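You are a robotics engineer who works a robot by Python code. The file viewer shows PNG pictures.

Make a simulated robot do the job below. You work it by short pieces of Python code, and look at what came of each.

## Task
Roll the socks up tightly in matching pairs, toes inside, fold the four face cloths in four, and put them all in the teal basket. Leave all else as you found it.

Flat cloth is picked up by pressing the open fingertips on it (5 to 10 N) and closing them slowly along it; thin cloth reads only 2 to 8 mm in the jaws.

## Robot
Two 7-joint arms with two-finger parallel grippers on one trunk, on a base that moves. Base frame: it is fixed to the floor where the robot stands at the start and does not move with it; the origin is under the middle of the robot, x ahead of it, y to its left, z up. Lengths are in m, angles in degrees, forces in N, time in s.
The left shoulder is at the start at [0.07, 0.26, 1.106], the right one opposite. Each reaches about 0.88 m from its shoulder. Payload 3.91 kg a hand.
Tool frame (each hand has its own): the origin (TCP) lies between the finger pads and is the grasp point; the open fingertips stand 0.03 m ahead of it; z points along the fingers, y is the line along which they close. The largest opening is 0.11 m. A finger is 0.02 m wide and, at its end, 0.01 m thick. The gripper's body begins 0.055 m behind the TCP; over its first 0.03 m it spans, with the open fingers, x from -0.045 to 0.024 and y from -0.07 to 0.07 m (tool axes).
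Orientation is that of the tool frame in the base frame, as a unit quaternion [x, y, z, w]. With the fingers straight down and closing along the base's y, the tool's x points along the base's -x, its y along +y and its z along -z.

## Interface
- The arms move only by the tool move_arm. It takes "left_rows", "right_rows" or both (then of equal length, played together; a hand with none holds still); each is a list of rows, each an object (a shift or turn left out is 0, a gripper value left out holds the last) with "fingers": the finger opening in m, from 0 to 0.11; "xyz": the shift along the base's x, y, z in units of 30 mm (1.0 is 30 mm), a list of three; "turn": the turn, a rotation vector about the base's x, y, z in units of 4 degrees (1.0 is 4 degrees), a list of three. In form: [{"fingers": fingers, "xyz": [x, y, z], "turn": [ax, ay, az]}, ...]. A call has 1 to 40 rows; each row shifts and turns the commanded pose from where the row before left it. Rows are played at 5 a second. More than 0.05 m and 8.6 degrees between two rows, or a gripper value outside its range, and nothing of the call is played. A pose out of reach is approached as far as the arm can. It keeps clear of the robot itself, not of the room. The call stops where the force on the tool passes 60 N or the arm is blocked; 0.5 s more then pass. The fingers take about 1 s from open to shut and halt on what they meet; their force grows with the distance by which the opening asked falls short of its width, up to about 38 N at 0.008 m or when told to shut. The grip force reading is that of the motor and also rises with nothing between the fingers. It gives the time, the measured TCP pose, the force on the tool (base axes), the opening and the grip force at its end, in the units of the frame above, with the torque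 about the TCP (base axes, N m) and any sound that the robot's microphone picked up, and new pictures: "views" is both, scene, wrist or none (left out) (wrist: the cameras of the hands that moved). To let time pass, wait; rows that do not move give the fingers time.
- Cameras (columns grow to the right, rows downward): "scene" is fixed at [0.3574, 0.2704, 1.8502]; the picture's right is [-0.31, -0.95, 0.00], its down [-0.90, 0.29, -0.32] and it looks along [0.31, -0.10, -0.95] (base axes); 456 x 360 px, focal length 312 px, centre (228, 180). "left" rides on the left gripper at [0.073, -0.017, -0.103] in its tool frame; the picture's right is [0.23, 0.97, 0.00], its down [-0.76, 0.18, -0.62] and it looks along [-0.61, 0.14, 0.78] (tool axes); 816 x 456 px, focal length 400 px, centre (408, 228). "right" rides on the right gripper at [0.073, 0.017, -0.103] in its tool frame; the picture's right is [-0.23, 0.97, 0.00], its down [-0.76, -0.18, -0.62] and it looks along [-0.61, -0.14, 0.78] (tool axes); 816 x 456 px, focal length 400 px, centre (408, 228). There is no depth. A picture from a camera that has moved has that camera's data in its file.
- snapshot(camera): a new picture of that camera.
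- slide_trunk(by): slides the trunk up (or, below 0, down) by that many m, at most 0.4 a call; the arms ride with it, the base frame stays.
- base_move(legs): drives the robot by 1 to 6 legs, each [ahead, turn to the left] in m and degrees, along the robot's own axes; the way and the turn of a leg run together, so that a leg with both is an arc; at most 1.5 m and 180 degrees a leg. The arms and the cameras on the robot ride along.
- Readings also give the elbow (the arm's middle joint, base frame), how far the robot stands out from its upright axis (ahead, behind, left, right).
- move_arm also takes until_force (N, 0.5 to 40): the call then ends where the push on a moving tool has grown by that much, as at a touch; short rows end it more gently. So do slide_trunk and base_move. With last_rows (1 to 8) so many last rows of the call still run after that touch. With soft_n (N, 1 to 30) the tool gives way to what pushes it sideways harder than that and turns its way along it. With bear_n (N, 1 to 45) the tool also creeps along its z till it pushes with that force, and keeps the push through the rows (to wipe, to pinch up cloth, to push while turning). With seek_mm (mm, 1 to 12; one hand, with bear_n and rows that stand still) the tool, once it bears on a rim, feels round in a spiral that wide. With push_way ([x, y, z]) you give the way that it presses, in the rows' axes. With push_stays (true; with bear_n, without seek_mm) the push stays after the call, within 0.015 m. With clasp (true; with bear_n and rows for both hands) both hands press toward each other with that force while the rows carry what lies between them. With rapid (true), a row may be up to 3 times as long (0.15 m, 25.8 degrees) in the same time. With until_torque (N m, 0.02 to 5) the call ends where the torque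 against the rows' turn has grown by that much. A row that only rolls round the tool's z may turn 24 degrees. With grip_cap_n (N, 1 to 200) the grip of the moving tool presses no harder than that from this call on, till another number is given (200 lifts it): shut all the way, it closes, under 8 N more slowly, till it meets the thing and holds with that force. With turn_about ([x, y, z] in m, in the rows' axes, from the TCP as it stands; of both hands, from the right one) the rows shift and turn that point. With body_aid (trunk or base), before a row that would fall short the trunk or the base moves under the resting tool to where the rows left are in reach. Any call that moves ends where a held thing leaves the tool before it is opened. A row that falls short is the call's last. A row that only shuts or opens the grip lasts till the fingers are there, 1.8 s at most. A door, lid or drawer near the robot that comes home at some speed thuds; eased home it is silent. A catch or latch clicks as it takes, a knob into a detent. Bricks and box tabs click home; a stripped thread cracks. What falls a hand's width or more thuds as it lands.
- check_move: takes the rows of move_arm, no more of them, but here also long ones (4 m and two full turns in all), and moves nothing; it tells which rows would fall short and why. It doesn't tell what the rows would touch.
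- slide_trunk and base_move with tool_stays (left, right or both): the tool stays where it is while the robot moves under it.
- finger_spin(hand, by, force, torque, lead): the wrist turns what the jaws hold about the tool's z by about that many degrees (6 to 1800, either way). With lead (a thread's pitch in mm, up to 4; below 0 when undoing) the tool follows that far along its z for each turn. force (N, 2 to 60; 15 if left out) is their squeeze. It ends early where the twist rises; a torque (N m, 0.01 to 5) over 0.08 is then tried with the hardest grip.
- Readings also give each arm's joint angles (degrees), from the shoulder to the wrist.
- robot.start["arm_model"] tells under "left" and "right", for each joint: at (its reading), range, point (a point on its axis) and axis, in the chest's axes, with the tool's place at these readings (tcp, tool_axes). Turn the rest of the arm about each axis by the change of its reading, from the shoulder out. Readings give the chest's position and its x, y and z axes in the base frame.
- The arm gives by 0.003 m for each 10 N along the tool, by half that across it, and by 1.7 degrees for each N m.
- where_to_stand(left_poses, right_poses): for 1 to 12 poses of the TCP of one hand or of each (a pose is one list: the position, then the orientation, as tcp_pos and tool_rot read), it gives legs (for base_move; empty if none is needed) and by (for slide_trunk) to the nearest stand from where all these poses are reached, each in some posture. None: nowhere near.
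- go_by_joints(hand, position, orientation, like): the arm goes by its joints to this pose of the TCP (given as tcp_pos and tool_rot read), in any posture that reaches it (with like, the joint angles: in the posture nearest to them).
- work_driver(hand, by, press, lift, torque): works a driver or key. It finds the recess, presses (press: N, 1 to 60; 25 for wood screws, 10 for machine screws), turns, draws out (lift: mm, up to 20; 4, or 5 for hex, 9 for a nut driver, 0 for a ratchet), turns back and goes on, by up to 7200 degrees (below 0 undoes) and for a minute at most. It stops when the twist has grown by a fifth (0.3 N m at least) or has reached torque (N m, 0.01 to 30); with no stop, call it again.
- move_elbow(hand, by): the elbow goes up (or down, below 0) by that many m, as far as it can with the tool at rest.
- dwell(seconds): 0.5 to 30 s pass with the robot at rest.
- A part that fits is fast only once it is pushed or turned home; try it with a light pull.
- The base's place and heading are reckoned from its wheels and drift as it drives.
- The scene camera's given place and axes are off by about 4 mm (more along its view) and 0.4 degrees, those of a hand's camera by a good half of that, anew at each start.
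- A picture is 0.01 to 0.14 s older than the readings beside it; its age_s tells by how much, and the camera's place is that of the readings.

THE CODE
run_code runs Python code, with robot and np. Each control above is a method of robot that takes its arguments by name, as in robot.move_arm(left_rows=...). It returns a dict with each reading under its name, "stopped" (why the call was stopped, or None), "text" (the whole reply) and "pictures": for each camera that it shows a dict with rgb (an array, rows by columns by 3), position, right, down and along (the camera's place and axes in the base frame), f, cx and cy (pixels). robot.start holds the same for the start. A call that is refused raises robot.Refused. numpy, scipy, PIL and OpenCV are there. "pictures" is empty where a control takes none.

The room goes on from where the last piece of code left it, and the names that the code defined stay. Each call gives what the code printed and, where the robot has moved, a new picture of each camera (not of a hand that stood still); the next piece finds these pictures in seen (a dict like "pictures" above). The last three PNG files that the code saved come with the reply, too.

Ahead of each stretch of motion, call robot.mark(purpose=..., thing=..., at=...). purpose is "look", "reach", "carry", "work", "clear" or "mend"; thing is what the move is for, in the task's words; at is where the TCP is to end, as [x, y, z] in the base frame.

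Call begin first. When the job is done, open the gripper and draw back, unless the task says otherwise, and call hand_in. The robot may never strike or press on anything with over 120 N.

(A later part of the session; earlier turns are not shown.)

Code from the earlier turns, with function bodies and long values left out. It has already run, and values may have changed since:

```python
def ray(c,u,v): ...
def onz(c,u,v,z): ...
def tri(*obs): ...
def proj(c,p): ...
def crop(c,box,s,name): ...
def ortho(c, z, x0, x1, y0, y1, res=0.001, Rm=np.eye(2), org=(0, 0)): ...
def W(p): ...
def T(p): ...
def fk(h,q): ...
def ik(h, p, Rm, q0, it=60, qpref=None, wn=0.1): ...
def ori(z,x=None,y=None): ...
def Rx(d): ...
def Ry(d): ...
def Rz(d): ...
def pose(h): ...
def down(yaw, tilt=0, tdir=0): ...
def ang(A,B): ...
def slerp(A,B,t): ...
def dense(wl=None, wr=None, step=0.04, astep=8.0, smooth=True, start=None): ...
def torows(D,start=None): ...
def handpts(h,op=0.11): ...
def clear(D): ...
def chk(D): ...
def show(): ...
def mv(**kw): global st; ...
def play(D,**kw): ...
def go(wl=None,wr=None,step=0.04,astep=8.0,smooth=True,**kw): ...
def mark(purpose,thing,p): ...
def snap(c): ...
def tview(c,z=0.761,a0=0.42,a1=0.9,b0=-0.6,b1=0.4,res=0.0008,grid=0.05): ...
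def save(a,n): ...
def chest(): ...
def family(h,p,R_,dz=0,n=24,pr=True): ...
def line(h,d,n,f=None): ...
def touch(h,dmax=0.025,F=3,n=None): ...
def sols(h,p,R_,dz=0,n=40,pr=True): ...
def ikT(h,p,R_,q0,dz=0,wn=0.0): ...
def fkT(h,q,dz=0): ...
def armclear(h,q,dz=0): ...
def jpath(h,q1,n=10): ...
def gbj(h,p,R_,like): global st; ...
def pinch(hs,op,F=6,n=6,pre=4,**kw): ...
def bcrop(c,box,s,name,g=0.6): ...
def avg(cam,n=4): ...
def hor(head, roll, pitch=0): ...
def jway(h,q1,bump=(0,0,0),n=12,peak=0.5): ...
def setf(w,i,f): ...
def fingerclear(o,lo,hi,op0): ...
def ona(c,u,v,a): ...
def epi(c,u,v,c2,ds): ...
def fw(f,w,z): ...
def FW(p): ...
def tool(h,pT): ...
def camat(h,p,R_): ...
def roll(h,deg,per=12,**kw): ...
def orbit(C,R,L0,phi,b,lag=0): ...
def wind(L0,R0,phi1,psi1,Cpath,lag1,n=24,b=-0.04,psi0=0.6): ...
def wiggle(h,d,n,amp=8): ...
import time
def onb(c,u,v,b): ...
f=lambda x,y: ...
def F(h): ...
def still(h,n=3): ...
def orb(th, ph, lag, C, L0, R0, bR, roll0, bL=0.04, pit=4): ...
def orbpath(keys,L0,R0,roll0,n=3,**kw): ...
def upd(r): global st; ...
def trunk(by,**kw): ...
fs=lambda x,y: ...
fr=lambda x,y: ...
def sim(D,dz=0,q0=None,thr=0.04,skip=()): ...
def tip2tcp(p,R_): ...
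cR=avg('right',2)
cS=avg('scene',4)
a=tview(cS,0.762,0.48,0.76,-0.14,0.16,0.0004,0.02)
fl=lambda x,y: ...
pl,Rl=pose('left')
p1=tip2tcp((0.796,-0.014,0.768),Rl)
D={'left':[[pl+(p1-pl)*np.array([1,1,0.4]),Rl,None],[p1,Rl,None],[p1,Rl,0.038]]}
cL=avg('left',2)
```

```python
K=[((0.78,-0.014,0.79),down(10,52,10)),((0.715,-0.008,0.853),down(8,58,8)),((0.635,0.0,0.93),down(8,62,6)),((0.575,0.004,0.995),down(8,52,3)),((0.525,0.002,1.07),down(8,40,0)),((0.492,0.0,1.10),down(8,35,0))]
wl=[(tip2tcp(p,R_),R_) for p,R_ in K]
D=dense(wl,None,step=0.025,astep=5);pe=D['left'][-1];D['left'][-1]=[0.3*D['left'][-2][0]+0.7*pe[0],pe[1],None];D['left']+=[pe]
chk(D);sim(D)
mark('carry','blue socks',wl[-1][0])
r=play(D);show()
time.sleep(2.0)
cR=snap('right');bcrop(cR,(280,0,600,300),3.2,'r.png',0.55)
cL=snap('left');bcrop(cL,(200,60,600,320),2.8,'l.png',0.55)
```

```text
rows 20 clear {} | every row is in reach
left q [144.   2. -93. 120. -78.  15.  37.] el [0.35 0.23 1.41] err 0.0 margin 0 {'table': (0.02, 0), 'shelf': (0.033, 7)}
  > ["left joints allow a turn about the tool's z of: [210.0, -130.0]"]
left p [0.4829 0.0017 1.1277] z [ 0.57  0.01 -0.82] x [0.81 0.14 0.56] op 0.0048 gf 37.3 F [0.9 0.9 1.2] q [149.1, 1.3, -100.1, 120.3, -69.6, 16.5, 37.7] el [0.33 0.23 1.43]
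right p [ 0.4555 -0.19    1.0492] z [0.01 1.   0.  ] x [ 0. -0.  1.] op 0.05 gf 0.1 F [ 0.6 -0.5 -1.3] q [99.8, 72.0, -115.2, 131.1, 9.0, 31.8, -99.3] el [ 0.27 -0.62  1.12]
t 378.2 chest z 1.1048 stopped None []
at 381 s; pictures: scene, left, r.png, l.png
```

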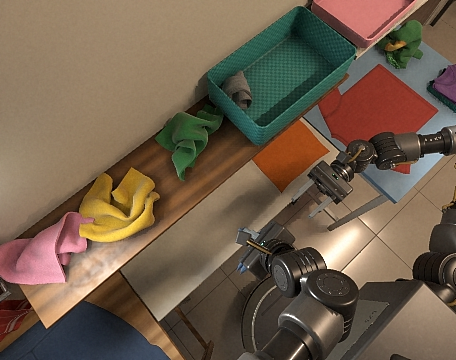

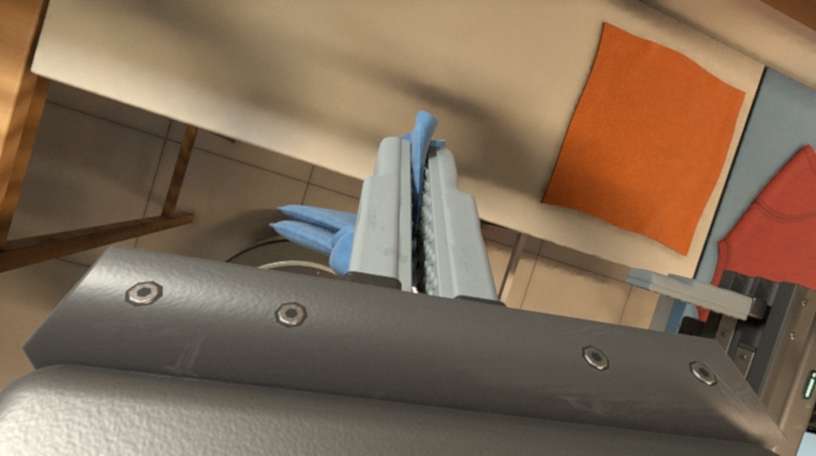

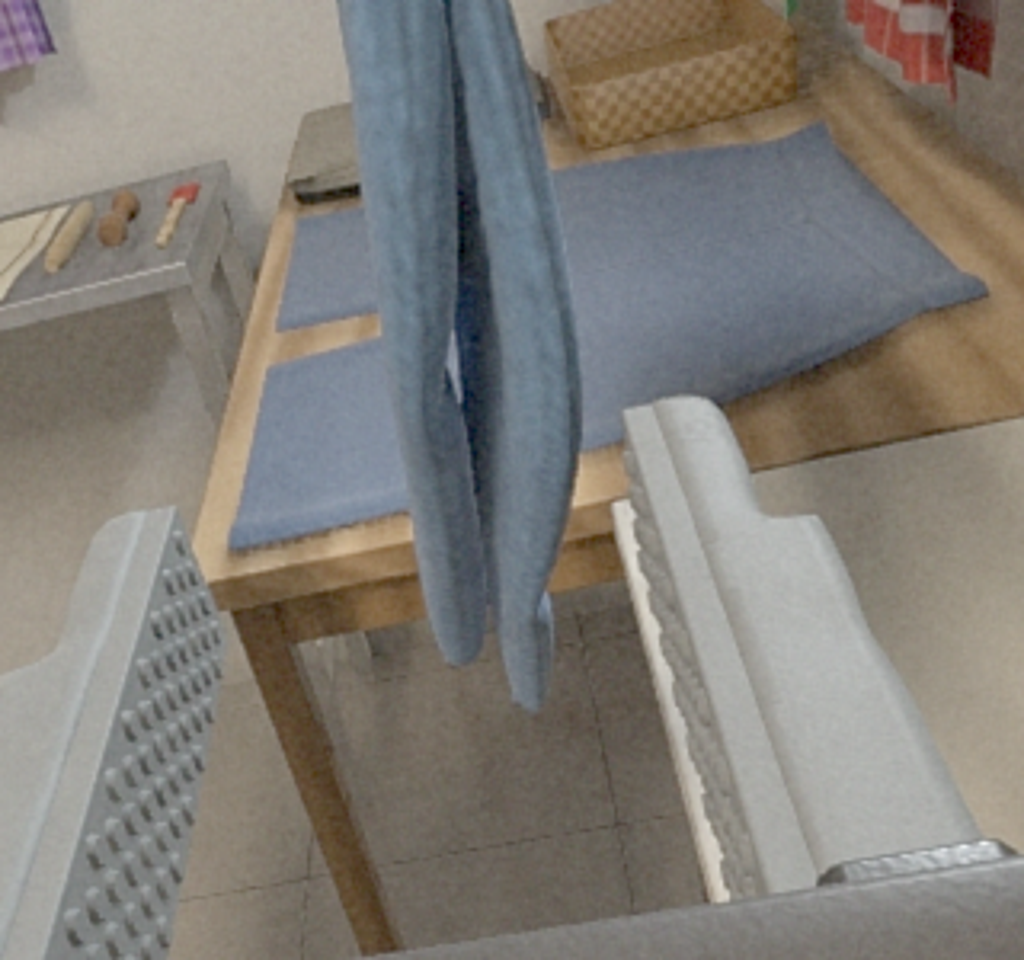

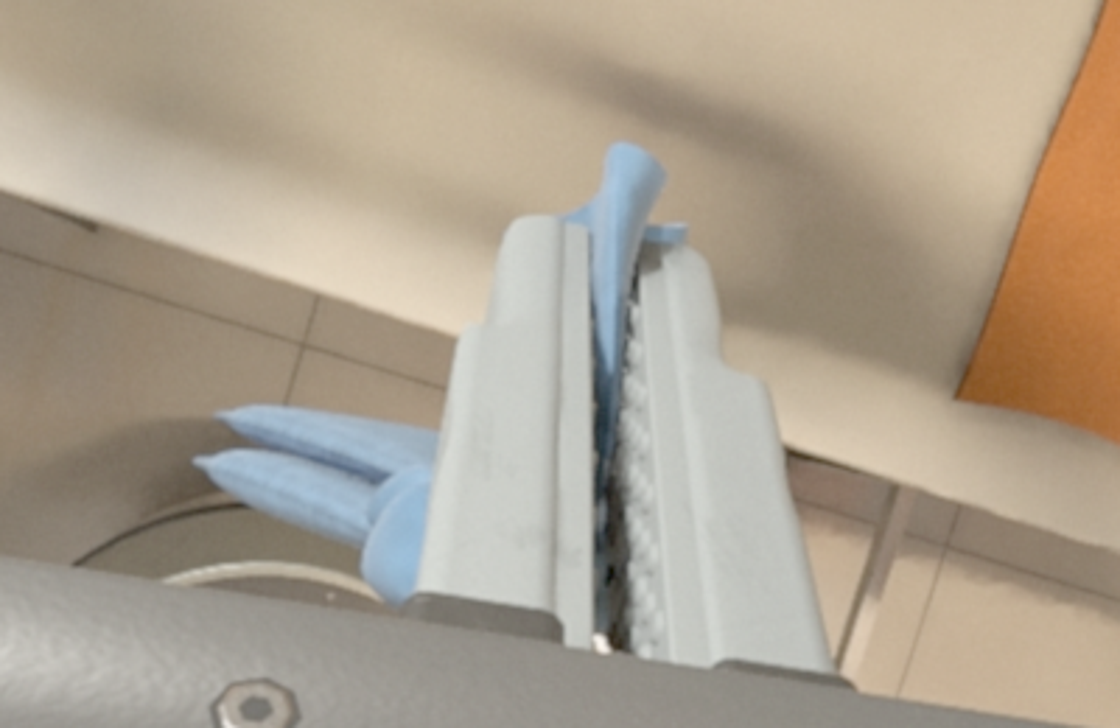

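```python
fr=lambda x,y:(280+x/3.2,y/3.2)
for n,uv in [('top L',fr(340,3)),('top R',fr(510,3)),('mid L',fr(385,330)),('mid R',fr(578,400)),('toe1',fr(460,665)),('toe2',fr(530,712))]:
    print(n,[onb(cR,*uv,b).round(3) for b in (-0.04,-0.02,0.0,0.04)])
fl=lambda x,y:(200+x/2.8,60+y/2.8)
for uv in [fl(215,415),fl(193,462),fl(365,560)]:print([T(onz(cL,*uv,z)).round(3) for z in (0.85,0.87,1.05)])
```

```text
top L [array([ 0.452, -0.04 ,  1.086]), array([ 0.451, -0.02 ,  1.084]), array([0.449, 0.   , 1.081]), array([0.446, 0.04 , 1.075])]
top R [array([ 0.481, -0.04 ,  1.08 ]), array([ 0.482, -0.02 ,  1.076]), array([0.482, 0.   , 1.073]), array([0.484, 0.04 , 1.066])]
mid L [array([ 0.446, -0.04 ,  1.028]), array([ 0.444, -0.02 ,  1.021]), array([0.442, 0.   , 1.013]), array([0.438, 0.04 , 0.998])]
mid R [array([ 0.481, -0.04 ,  1.004]), array([ 0.482, -0.02 ,  0.995]), array([0.483, 0.   , 0.985]), array([0.485, 0.04 , 0.967])]
toe1 [array([ 0.443, -0.04 ,  0.943]), array([ 0.441, -0.02 ,  0.929]), array([0.439, 0.   , 0.915]), array([0.434, 0.04 , 0.886])]
toe2 [array([ 0.457, -0.04 ,  0.925]), array([ 0.456, -0.02 ,  0.909]), array([0.455, 0.   , 0.893]), array([0.453, 0.04 , 0.862])]
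[array([0.45 , 0.066, 0.85 ]), array([0.452, 0.064, 0.87 ]), array([0.466, 0.047, 1.05 ])]
[array([0.432, 0.069, 0.85 ]), array([0.435, 0.067, 0.87 ]), array([0.457, 0.049, 1.05 ])]
[array([0.415, 0.003, 0.85 ]), array([0.419, 0.004, 0.87 ]), array([0.448, 0.016, 1.05 ])]
at 381 s; pictures: none, as the robot has not moved
```

```python
pR=np.array([0.465,-0.006,1.062]);Rg=hor(90,0)
mark('reach','blue socks',pR)
D=dense(None,[((0.464,-0.08,1.06),Rg,0.065),(pR,Rg,0.06)],step=0.03)
D['right']+=[[pR,Rg,0.035],[pR,Rg,0.015],[pR,Rg,0.0],[pR,Rg,0.0]]
chk(D)
r=play(D);show()
s=sols('left',(0.46,0.165,1.0),hor(-90,-180,28),n=20)
```

```text
rows 11 clear {'hands': (0.047, 6)} | every row is in reach
  > ["right joints allow a turn about the tool's z of: [260.0, -70.0]"]
left p [0.4833 0.002  1.1275] z [ 0.57  0.   -0.82] x [0.81 0.14 0.56] op 0.0048 gf 36.5 F [0.6 0.4 1.3] q [149.3, 1.3, -100.2, 120.3, -69.4, 16.5, 37.6] el [0.33 0.23 1.43]
right p [ 0.4653 -0.0055  1.0615] z [-0.01  1.   -0.  ] x [0. 0. 1.] op 0.0041 gf 38.0 F [ 0.7 -0.2 -1.1] q [96.0, 40.7, -109.8, 130.8, 14.8, 1.9, -96.5] el [ 0.43 -0.5   1.13]
t 383.9 chest z 1.1043 stopped None []
   [ 49.  50. -17. 132. -74.  25.  81.] elbow [0.34 0.53 0.96] margin 10
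   [ 55.  57. -32. 132. -62.  25.  81.] elbow [0.32 0.56 1.  ] margin 12
   [ 75.  66. -64. 132. -42.  25.  81.] elbow [0.3  0.58 1.07] margin 12
   [ 87.  68. -80. 132. -35.  25.  81.] elbow [0.3  0.59 1.1 ] margin 12
   [-44. 125.  26. 132.   4.  25.  81.] elbow [0.31 0.55 1.25] margin 12
   [-37. 147.  -3. 132.  37.  25.  81.] elbow [0.35 0.46 1.34] margin 0
at 384 s; pictures: scene, right
```

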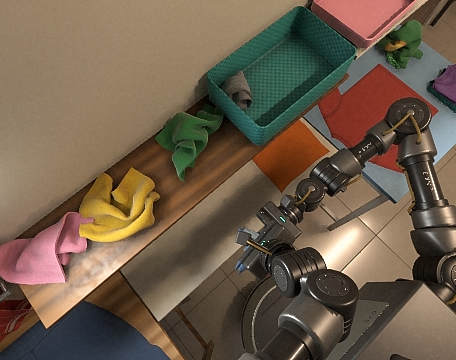

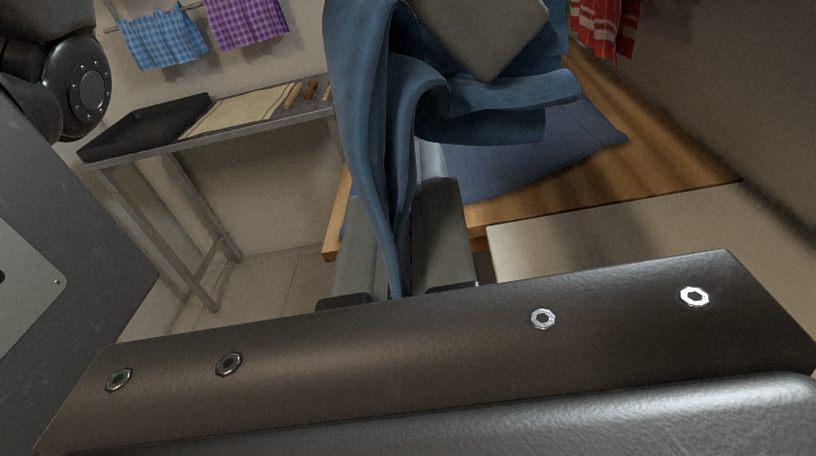

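```python
pl,Rl=pose('left');pr,Rr=pose('right')
pL=np.array([0.458,0.17,1.025]);q1,e,er=ikT('left',pL,hor(-90,-180,28),[100,68,-98,132,-25,25,81]);print(q1.round(0))
J=jway('left',q1,bump=(-0.03,0.03,0.035),n=8,peak=0.3)
for p_,R_,_ in J:print(p_.round(3),R_[:,2].round(2),R_[:,0].round(2))
wl=[(pl,Rl,0.03),(pl-0.025*Rl[:,2]+[0,0,0.005],Rl,0.035)]+J
setf(wl,5,0.07)
zs=[0,0,0,0.0,0.01,0.03,0.055,0.08,0.10,0.11]
wr=[(pr+[0,0,z],Rr) for z in zs]
D=dense(wl,wr,step=0.035,astep=8.3);chk(D);sim(D)
```

```text
[104.  69. -97. 132. -29.  28.  84.]
[0.46  0.041 1.14 ] [ 0.43 -0.12 -0.89] [0.87 0.31 0.38]
[0.455 0.062 1.13 ] [ 0.3  -0.25 -0.92] [0.88 0.45 0.16]
[0.454 0.079 1.116] [ 0.17 -0.38 -0.91] [ 0.83  0.55 -0.07]
[0.455 0.095 1.099] [ 0.08 -0.51 -0.86] [ 0.73  0.62 -0.3 ]
[0.457 0.111 1.08 ] [ 0.01 -0.63 -0.78] [ 0.58  0.64 -0.51]
[0.459 0.129 1.061] [-0.03 -0.73 -0.68] [ 0.4   0.62 -0.68]
[0.459 0.148 1.043] [-0.03 -0.82 -0.57] [ 0.2   0.56 -0.81]
[0.458 0.17  1.025] [ 0.   -0.88 -0.47] [ 0.    0.47 -0.88]
rows 17 clear {} | every row is in reach
left q [105.  69. -98. 132. -28.  28.  84.] el [0.29 0.59 1.14] err 0.0 margin 12 {}
right q [ 110.   41. -104.  130.   10.    3.  -78.] el [ 0.42 -0.5   1.2 ] err 0.0 margin 13 {}
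at 385 s; pictures: scene
```

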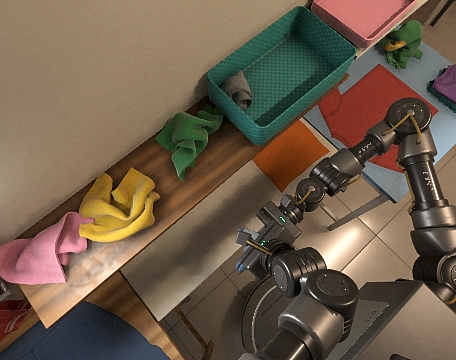

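```python
J=jway('left',q1,bump=(-0.03,0.05,0.055),n=8,peak=0.28)
wl=[(pl,Rl,0.03),(pl-0.03*Rl[:,2]+[0,0.003,0.008],Rl,0.035)]+J
setf(wl,6,0.07)
D=dense(wl,wr,step=0.035,astep=8.3);chk(D);sim(D)
mark('reach','blue socks toes',(0.45,0.055,0.98))
r=play(D);show()
time.sleep(1.5)
cL1=avg('left',2);bcrop(cL1,(300,0,500,200),5,'l.png',0.55)
cS=avg('scene',6);bcrop(cS,(215,205,305,285),12,'s.png',0.8)
```

```text
rows 17 clear {} | every row is in reach
left q [105.  69. -99. 132. -28.  28.  84.] el [0.29 0.59 1.14] err 0.0 margin 12 {}
right q [ 110.   41. -104.  130.   10.    3.  -78.] el [ 0.42 -0.5   1.2 ] err 0.0 margin 13 {}
  > ["left joints allow a turn about the tool's z of: [250.0, -80.0]", "right joints allow a turn about the tool's z of: [250.0, -90.0]"]
left p [0.4574 0.1708 1.0256] z [-0.   -0.88 -0.47] x [ 0.    0.47 -0.88] op 0.0697 gf 0.0 F [-1.1 -1.4  1.3] q [105.2, 68.9, -98.7, 132.2, -27.7, 27.7, 84.0] el [0.29 0.59 1.14]
right p [ 0.4651 -0.0049  1.1722] z [-0.01  1.   -0.  ] x [0.01 0.   1.  ] op 0.0041 gf 37.7 F [ 0.8 -0.4 -1.7] q [110.0, 41.6, -102.9, 130.1, 9.6, 2.6, -78.0] el [ 0.42 -0.5   1.2 ]
t 388.7 chest z 1.1046 stopped None []
at 390 s; pictures: scene, right, left, l.png, s.png
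```

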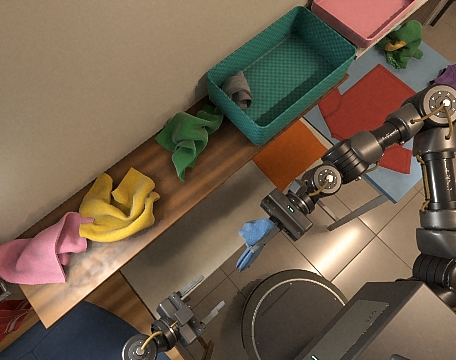

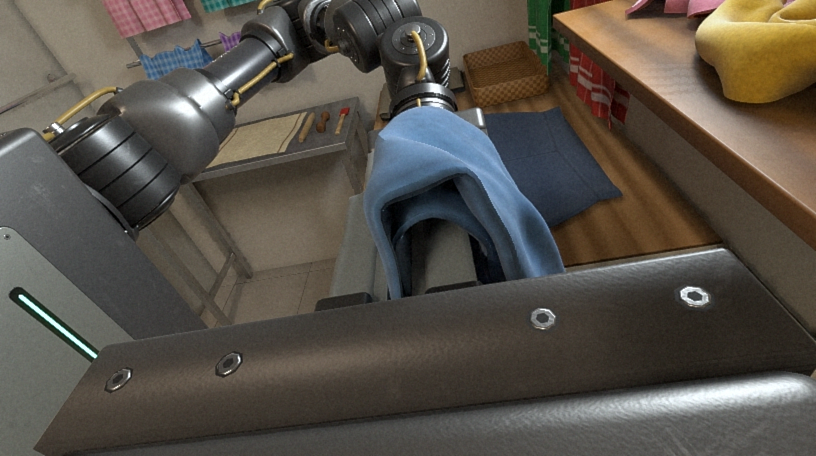

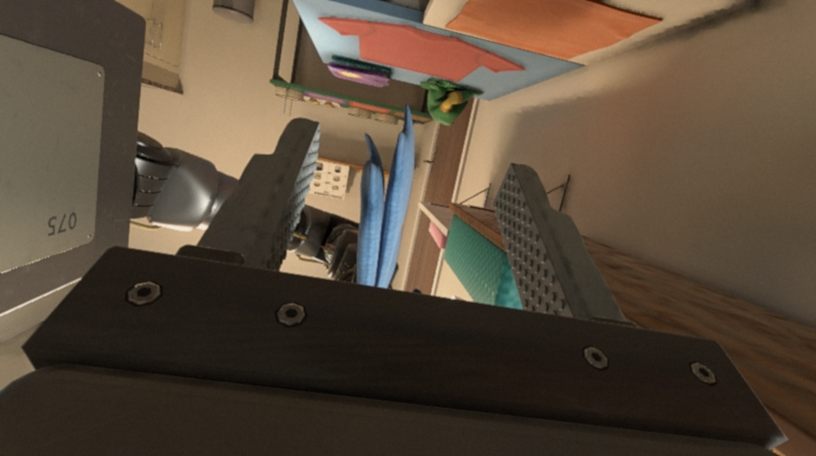

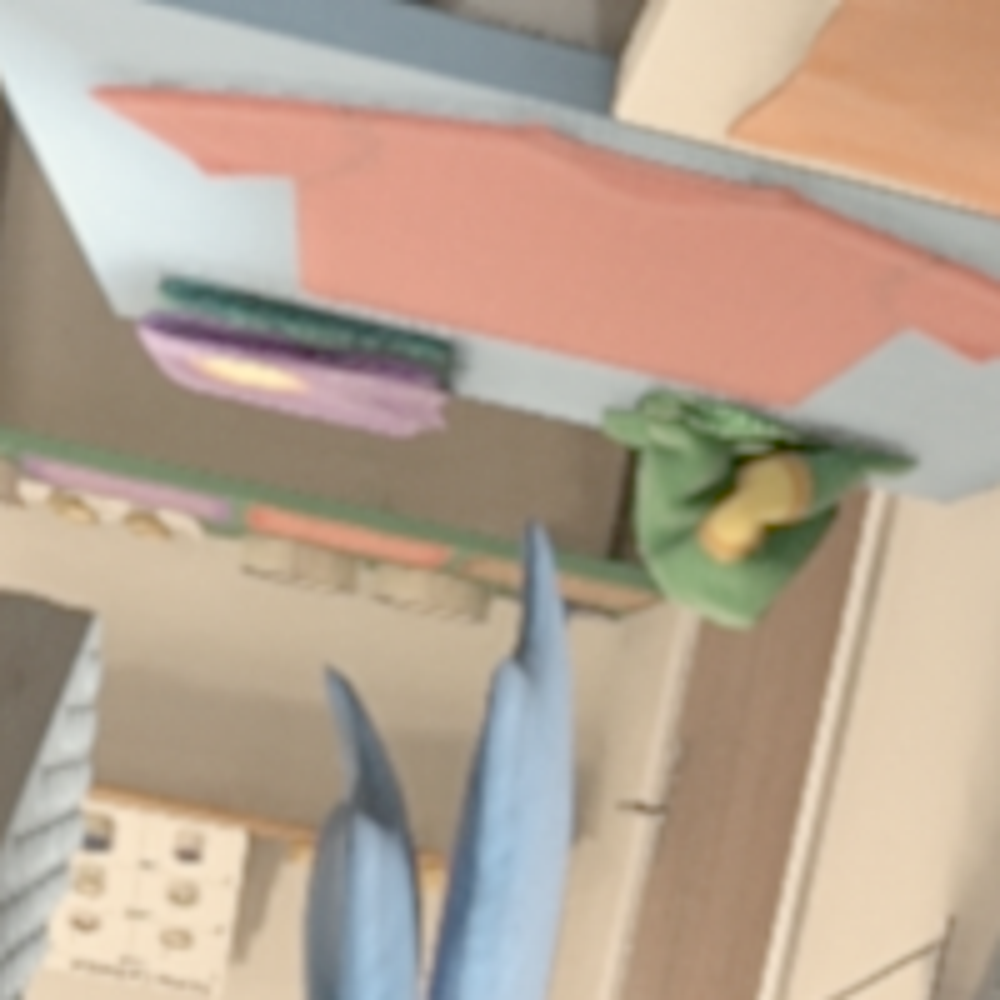

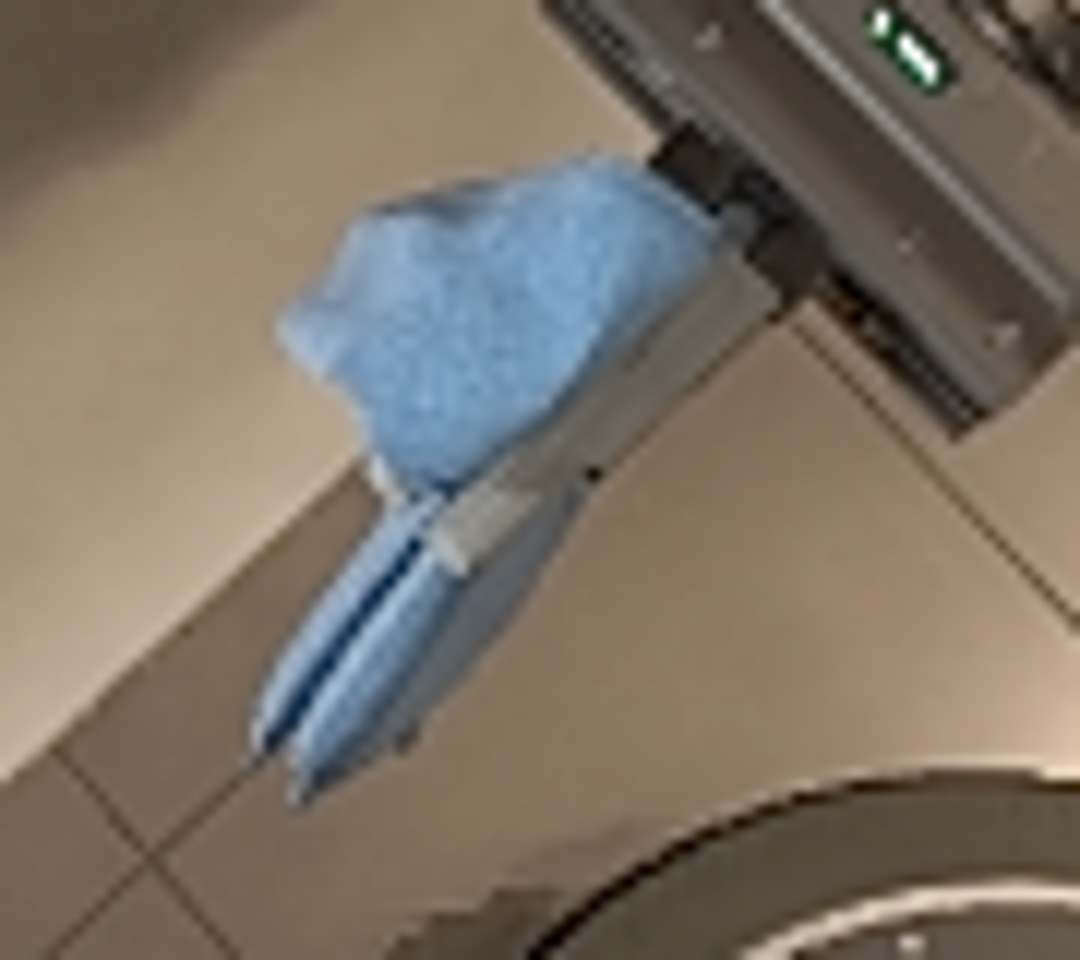

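```python
fl=lambda x,y:(300+x/5,y/5);fs=lambda x,y:(215+x/12,205+y/12)
for n,u1,u2 in [('inner instep',fs(255,760),fl(505,660)),('outer instep',fs(298,805),fl(352,808)),('outer sole',fs(410,745),fl(328,665))]:
    p,e=tri((cS,*u1),(cL1,*u2));print(n,T(p).round(4),e)
for n,uv in [('inner sole',fl(535,522)),('outer sole',fl(328,665))]:print(n,[onb(cL1,*uv,b).round(3) for b in (0.04,0.035,0.03)])
print(T(onz(cS,*fs(590,480),1.08)).round(3))
```

```text
inner instep [0.4569 0.0602 0.997 ] [0.0019, 0.0019]
outer instep [0.4431 0.0604 1.0169] [0.0015, 0.0015]
outer sole [0.4369 0.0327 1.0008] [0.002, 0.002]
inner sole [array([0.461, 0.04 , 0.979]), array([0.461, 0.035, 0.978]), array([0.461, 0.03 , 0.978])]
outer sole [array([0.439, 0.04 , 1.001]), array([0.439, 0.035, 1.001]), array([0.439, 0.03 , 1.001])]
[ 0.449 -0.023  1.08 ]
at 390 s; pictures: none, as the robot has not moved
```

```python
Rg=hor(-90,-180,27);pL=np.array([0.452,0.0566,1.0354]);zd=Rg[:,2]
mark('reach','blue socks toes',pL)
D=dense([(pL-0.06*zd,Rg,0.06),(pL,Rg,0.05)],None,step=0.028)
D['left']+=[[pL,Rg,0.035],[pL,Rg,0.015],[pL,Rg,0.0],[pL,Rg,0.0]]
chk(D)
r=play(D);show()
cL3=avg('left',3);bcrop(cL3,(280,30,560,310),3.5,'l.png',0.55)
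```

```text
rows 9 clear {} | every row is in reach
  > ["left joints allow a turn about the tool's z of: [260.0, -70.0]"]
left p [0.4529 0.0563 1.0355] z [ 0.   -0.89 -0.46] x [-0.    0.46 -0.89] op 0.0037 gf 38.0 F [-0.5 -1.9  0.9] q [103.2, 50.7, -95.8, 135.5, -23.4, 8.7, 95.7] el [0.39 0.52 1.16]
right p [ 0.4653 -0.0053  1.1717] z [-0.01  1.   -0.  ] x [0.01 0.   1.  ] op 0.0041 gf 37.8 F [ 0.7 -0.4 -1.4] q [109.8, 41.6, -103.0, 130.1, 9.7, 2.6, -78.2] el [ 0.42 -0.5   1.2 ]
t 392.9 chest z 1.1053 stopped None []
at 393 s; pictures: scene, left, l.png
```

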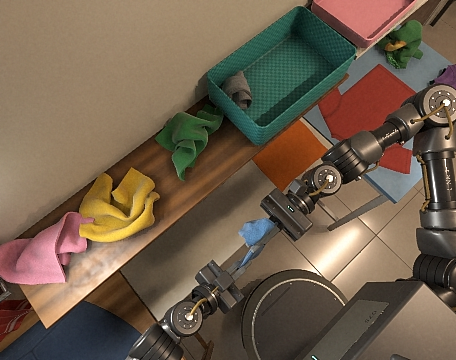

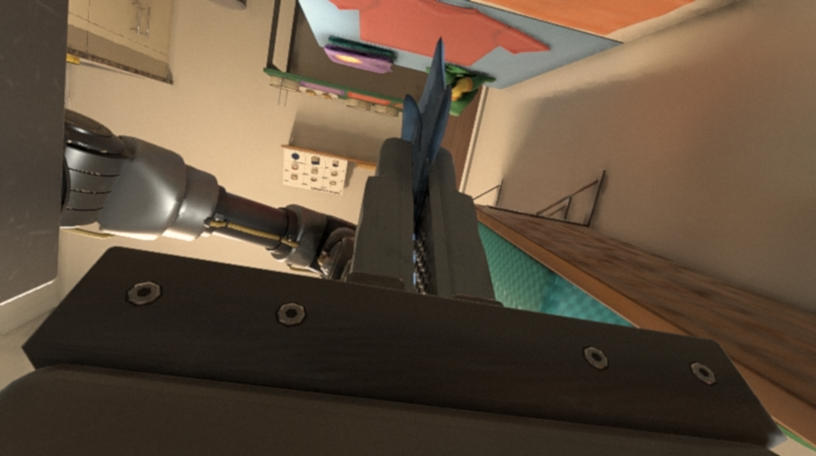

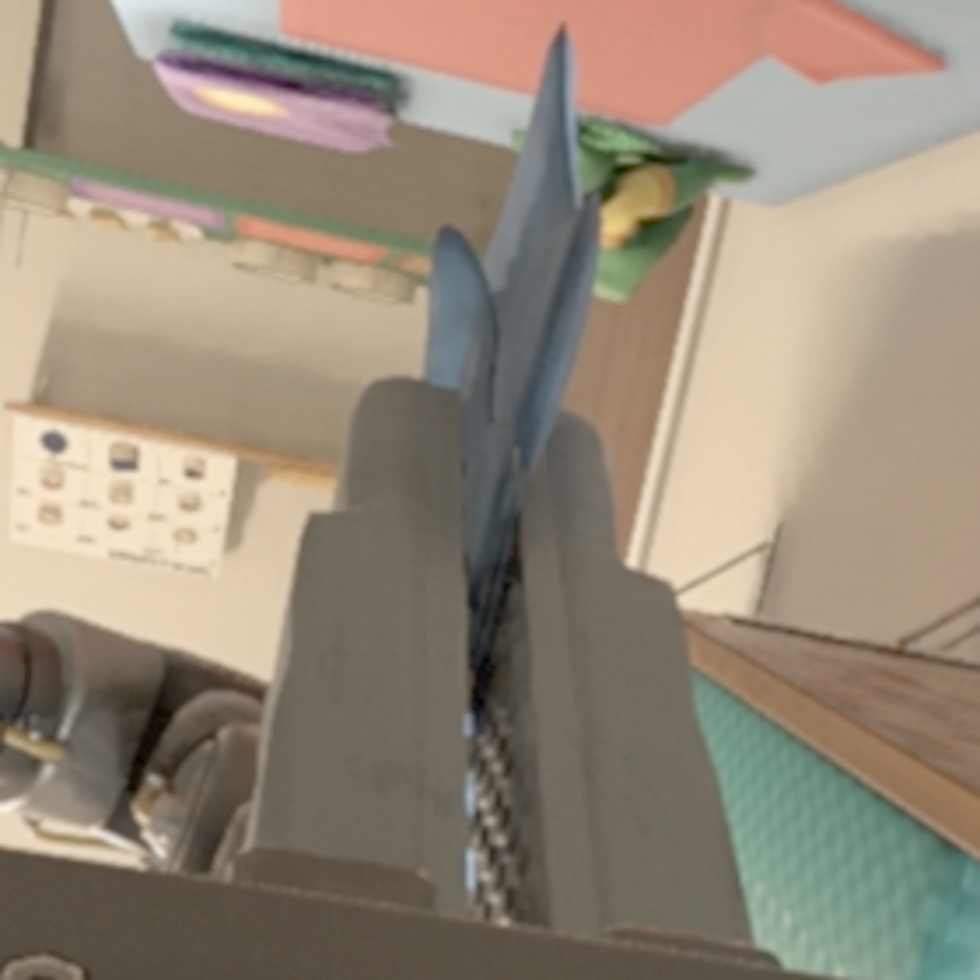

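```python
pl,Rl=pose('left');pr,Rr=pose('right')
ss=lambda u:(lambda v:v*v*(3-2*v))(np.clip(u,0,1))
def feed(t):
    p=27+(4-27)*ss(t/0.9);C=pl+(np.array([0.432,0.04,1.07])-pl)*ss(t)
    tho=115*np.clip((t-0.45)/0.55,0,1)**1.3;phi=242*t+tho
    zL=np.array([0,-np.cos(np.radians(p)),-np.sin(np.radians(p))]);up=np.array([0,-np.sin(np.radians(p)),np.cos(np.radians(p))]);A=np.array([1.,0,0])
    c,s=np.cos(np.radians(tho)),np.sin(np.radians(tho))
    Lf=0.142-0.0175*np.radians(phi)+0.006*min(1,phi/90)*(1-t);Rt=0.0175*min(1,phi/120)
    RR=hor(90,tho*0.85)
    P=C+(-0.002+0.018*ss(t/0.7))*zL+(c*up+s*A)*Lf+(-c*A+s*up)*Rt+0.01*RR[:,0]
    return (C,hor(-90,-180+242*t,p)),[P,RR]
off=pr-feed(0)[1][0];print('offset',off.round(4))
ts=np.linspace(0,1,25)[1:];wl=[feed(t)[0] for t in ts];wr=[(feed(t)[1][0]+off*max(0,1-3*t),feed(t)[1][1]) for t in ts]
print([w[0].round(3) for w in wr[3::4]])
D=dense(wl,wr,step=0.03,astep=8.3,smooth=False);chk(D);sim(D)
```

```text
offset [ 0.0124  0.0011 -0.0012]
[array([ 0.452, -0.001,  1.167]), array([0.436, 0.005, 1.166]), array([0.435, 0.011, 1.164]), array([0.475, 0.018, 1.146]), array([0.493, 0.023, 1.106]), array([0.479, 0.024, 1.069])]
rows 30 clear {} | every row is in reach
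left q [  84.   54.  -86.  139.   -6.    4. -155.] el [0.38 0.54 1.08] err 0.0 margin 5 {}
right q [  95.   36. -106.  127.   13.   -0.    3.] el [ 0.45 -0.47  1.12] err 0.0 margin 7 {'shelf': (0.033, 25)}
at 393 s; pictures: scene
```

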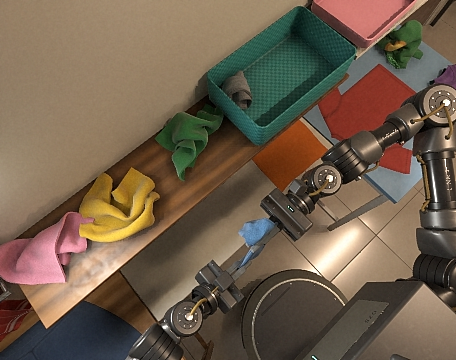

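```python
mark('work','blue socks',wr[-1][0])
D1={h:o[:17] for h,o in D.items()};D2={h:o[17:] for h,o in D.items()}
r=play(D1);show()
cL=avg('left',2);bcrop(cL,(200,0,650,330),2.4,'l.png',0.55)
```

```text
> ["left joints allow a turn about the tool's z of: [120.0, -220.0]", "right joints allow a turn about the tool's z of: [240.0, -100.0]"]
left p [0.4404 0.0463 1.0567] z [-0.   -0.98 -0.2 ] x [ 0.69 -0.15  0.71] op 0.0037 gf 37.9 F [-0.1 -2.   1. ] q [90.5, 53.8, -90.2, 137.9, -11.5, 6.0, -47.6] el [0.38 0.54 1.11]
right p [0.4519 0.0134 1.16  ] z [-0.  1.  0.] x [0.22 0.   0.98] op 0.0041 gf 37.4 F [ 0.6  0.2 -1.4] q [108.0, 38.5, -103.2, 132.5, 10.3, -3.2, -68.5] el [ 0.43 -0.48  1.2 ]
t 396.7 chest z 1.1087 stopped None []
at 397 s; pictures: scene, right, left, l.png
```

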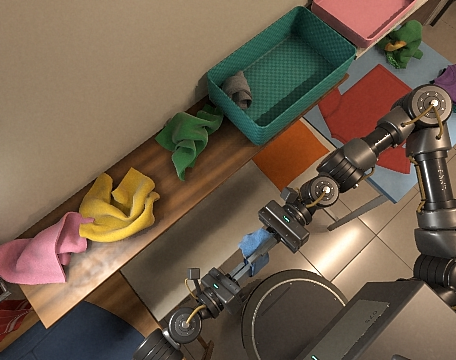

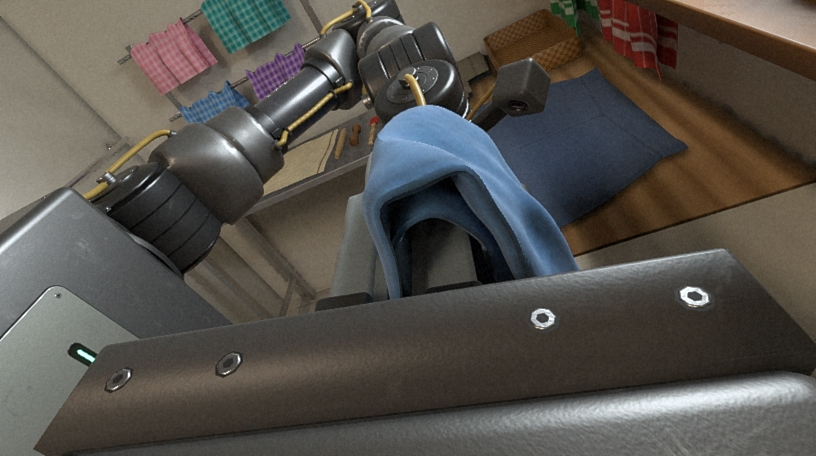

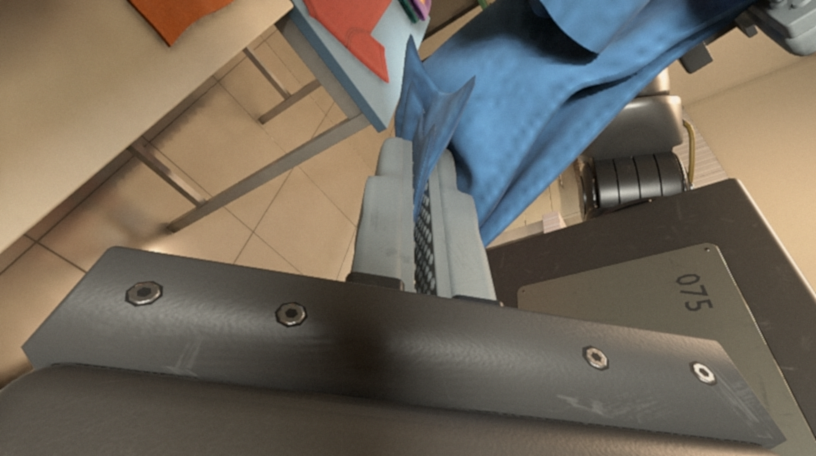

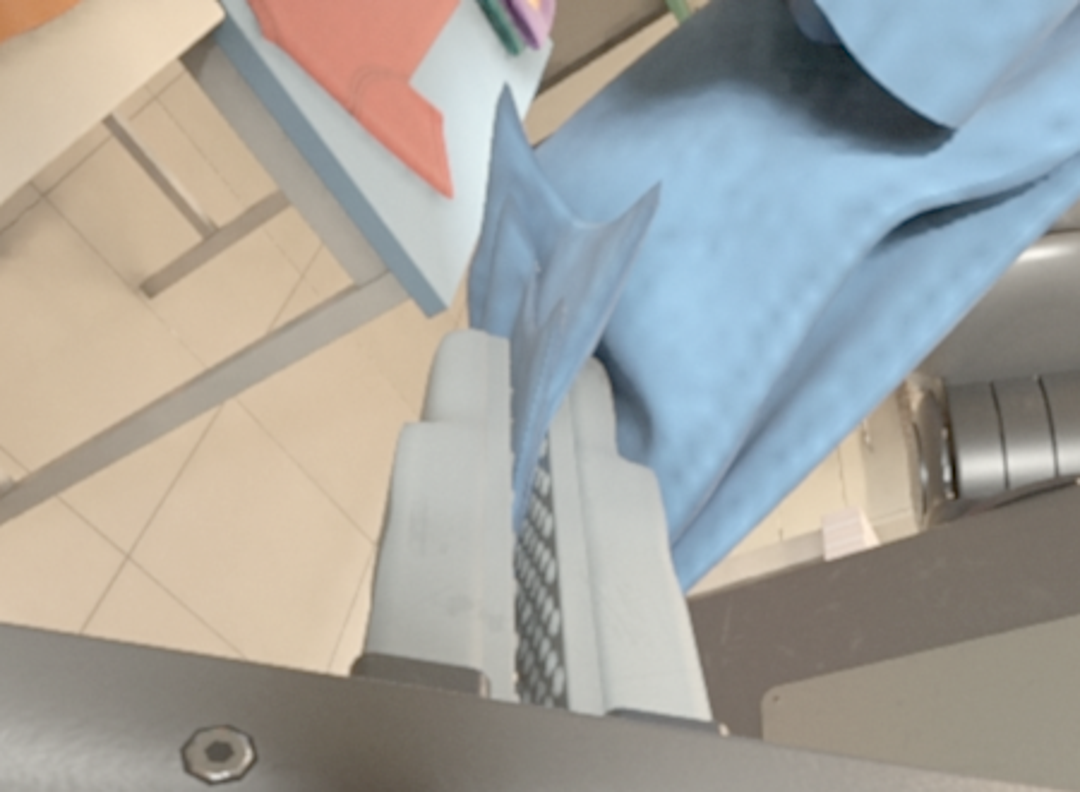

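```python
r=play(D2);show()
cL=avg('left',2);bcrop(cL,(200,0,650,330),2.4,'l.png',0.55)
cR=avg('right',2);bcrop(cR,(100,0,650,330),2.0,'r.png',0.55)
cS=avg('scene',4);save(tview(cS,1.085,0.36,0.54,-0.08,0.14,0.00025,0.02),'s.png')
```

```text
> ["left joints allow a turn about the tool's z of: [10.0, -330.0]", "right joints allow a turn about the tool's z of: [170.0, -170.0]"]
left p [0.4326 0.0398 1.0693] z [-0.   -1.   -0.07] x [-0.88 -0.03  0.47] op 0.0037 gf 37.7 F [ 1.4 -1.9 -0.1] q [84.1, 53.7, -86.6, 139.1, -6.0, 4.7, -155.4] el [0.38 0.54 1.08]
right p [0.4779 0.0235 1.0697] z [-0.  1. -0.] x [ 0.99  0.   -0.14] op 0.0041 gf 37.9 F [-0.9 -0.4  0.6] q [95.0, 36.0, -106.5, 127.3, 13.3, 0.0, 3.0] el [ 0.45 -0.47  1.13]
t 399.9 chest z 1.1065 stopped None []
at 400 s; pictures: scene, right, left, l.png, r.png, s.png
```

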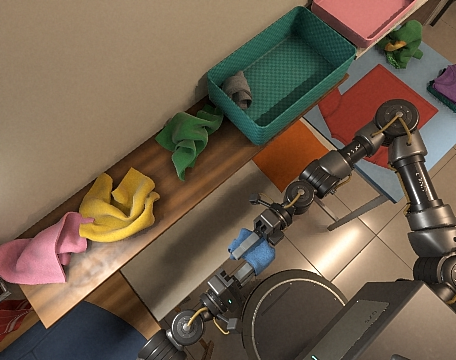

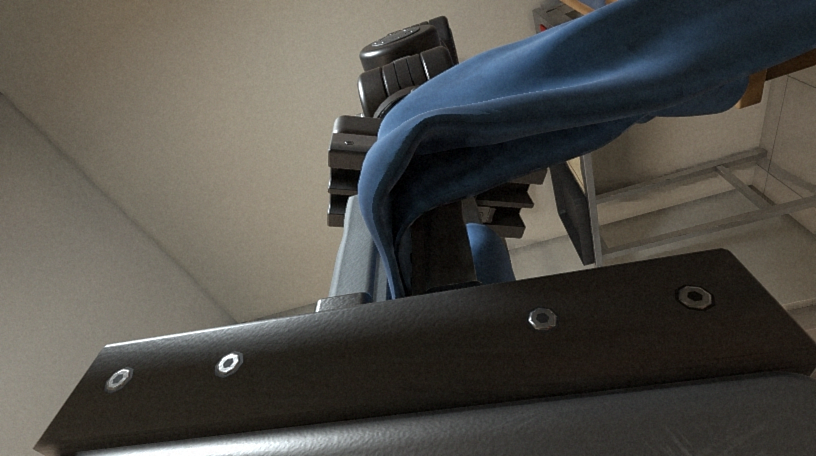

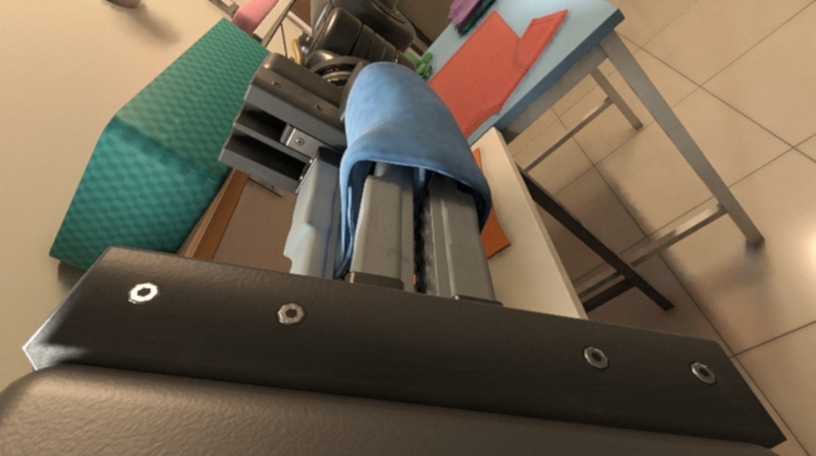

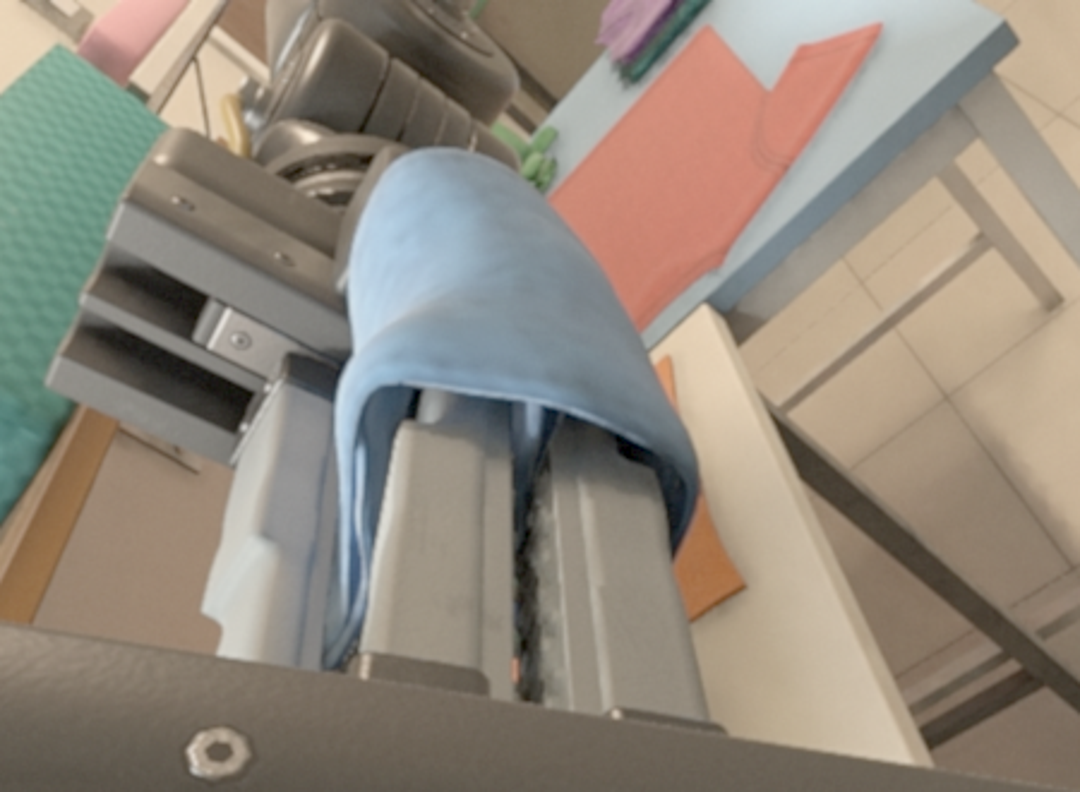

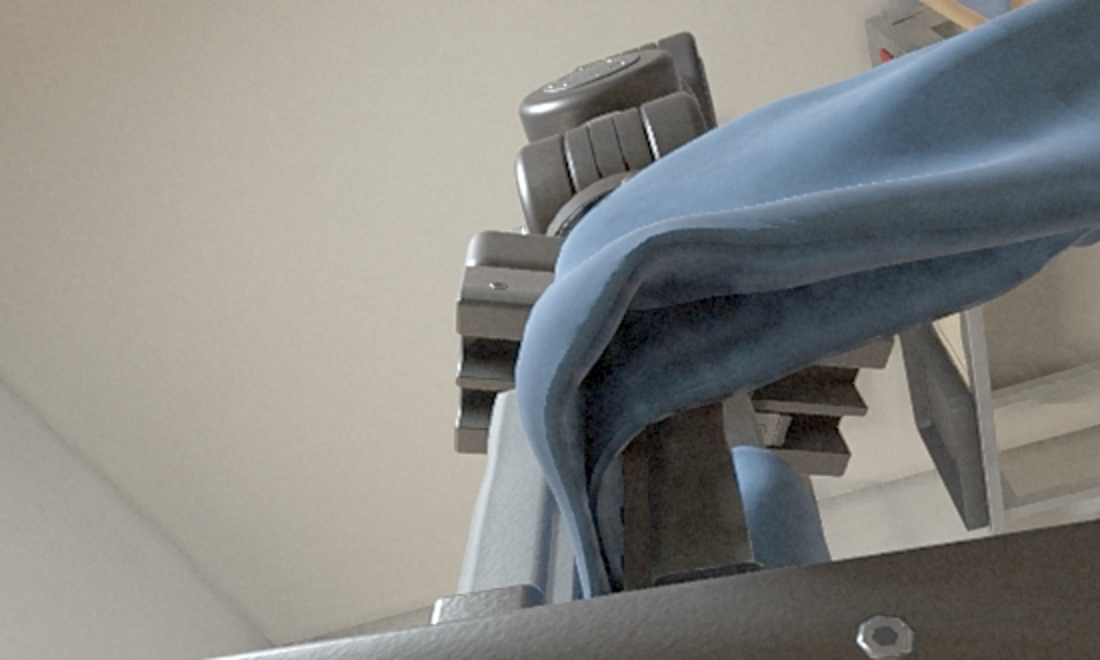

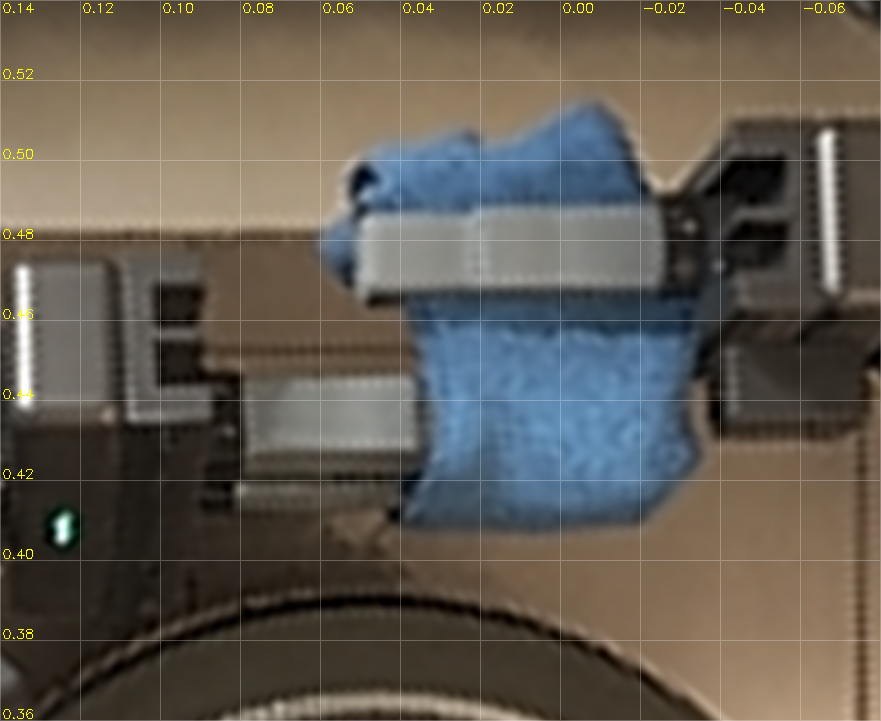

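```python
pl,Rl=pose('left');pr,Rr=pose('right')
wr=[(pr+[-0.002,0,0.003],None,0.012),(pr+[-0.001,-0.002,0.001],None,0.015),(pr+[0.002,-0.012,-0.018],hor(90,108),None),(pr+[0.004,-0.05,-0.03],hor(90,112),None),(pr+[0.002,-0.10,-0.035],hor(90,100),0.03),
    ((0.468,-0.10,1.025),hor(90,50),0.07),((0.458,-0.09,1.015),hor(90,0),0.08)]
D=dense(None,wr,step=0.022,astep=8.3);chk(D)
mark('reach','blue socks cuffs',(0.46,0.02,0.99))
r=play(D);show()
time.sleep(1.2)
cL=avg('left',2);bcrop(cL,(250,0,650,330),2.4,'l.png',0.55)
cR=avg('right',2);bcrop(cR,(250,0,600,300),3.0,'r.png',0.55)
cS=avg('scene',4);save(tview(cS,1.06,0.36,0.54,-0.08,0.14,0.00025,0.02),'s.png')
```

```text
rows 18 clear {} | every row is in reach
  > ["right joints allow a turn about the tool's z of: [270.0, -60.0]"]
left p [0.4321 0.0397 1.0695] z [-0.   -1.   -0.07] x [-0.88 -0.03  0.47] op 0.0037 gf 37.5 F [-0.7 -1.6  0.5] q [84.3, 53.7, -86.4, 139.2, -6.1, 4.6, -155.4] el [0.38 0.54 1.08]
right p [ 0.4582 -0.09    1.0145] z [0.   1.   0.01] x [-0.01 -0.01  1.  ] op 0.0802 gf 0.1 F [ 0.8 -0.1 -1.3] q [90.1, 55.1, -113.2, 132.4, 14.0, 14.3, -106.1] el [ 0.37 -0.57  1.09]
t 404.4 chest z 1.105 stopped None []
at 406 s; pictures: scene, right, l.png, r.png, s.png
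```

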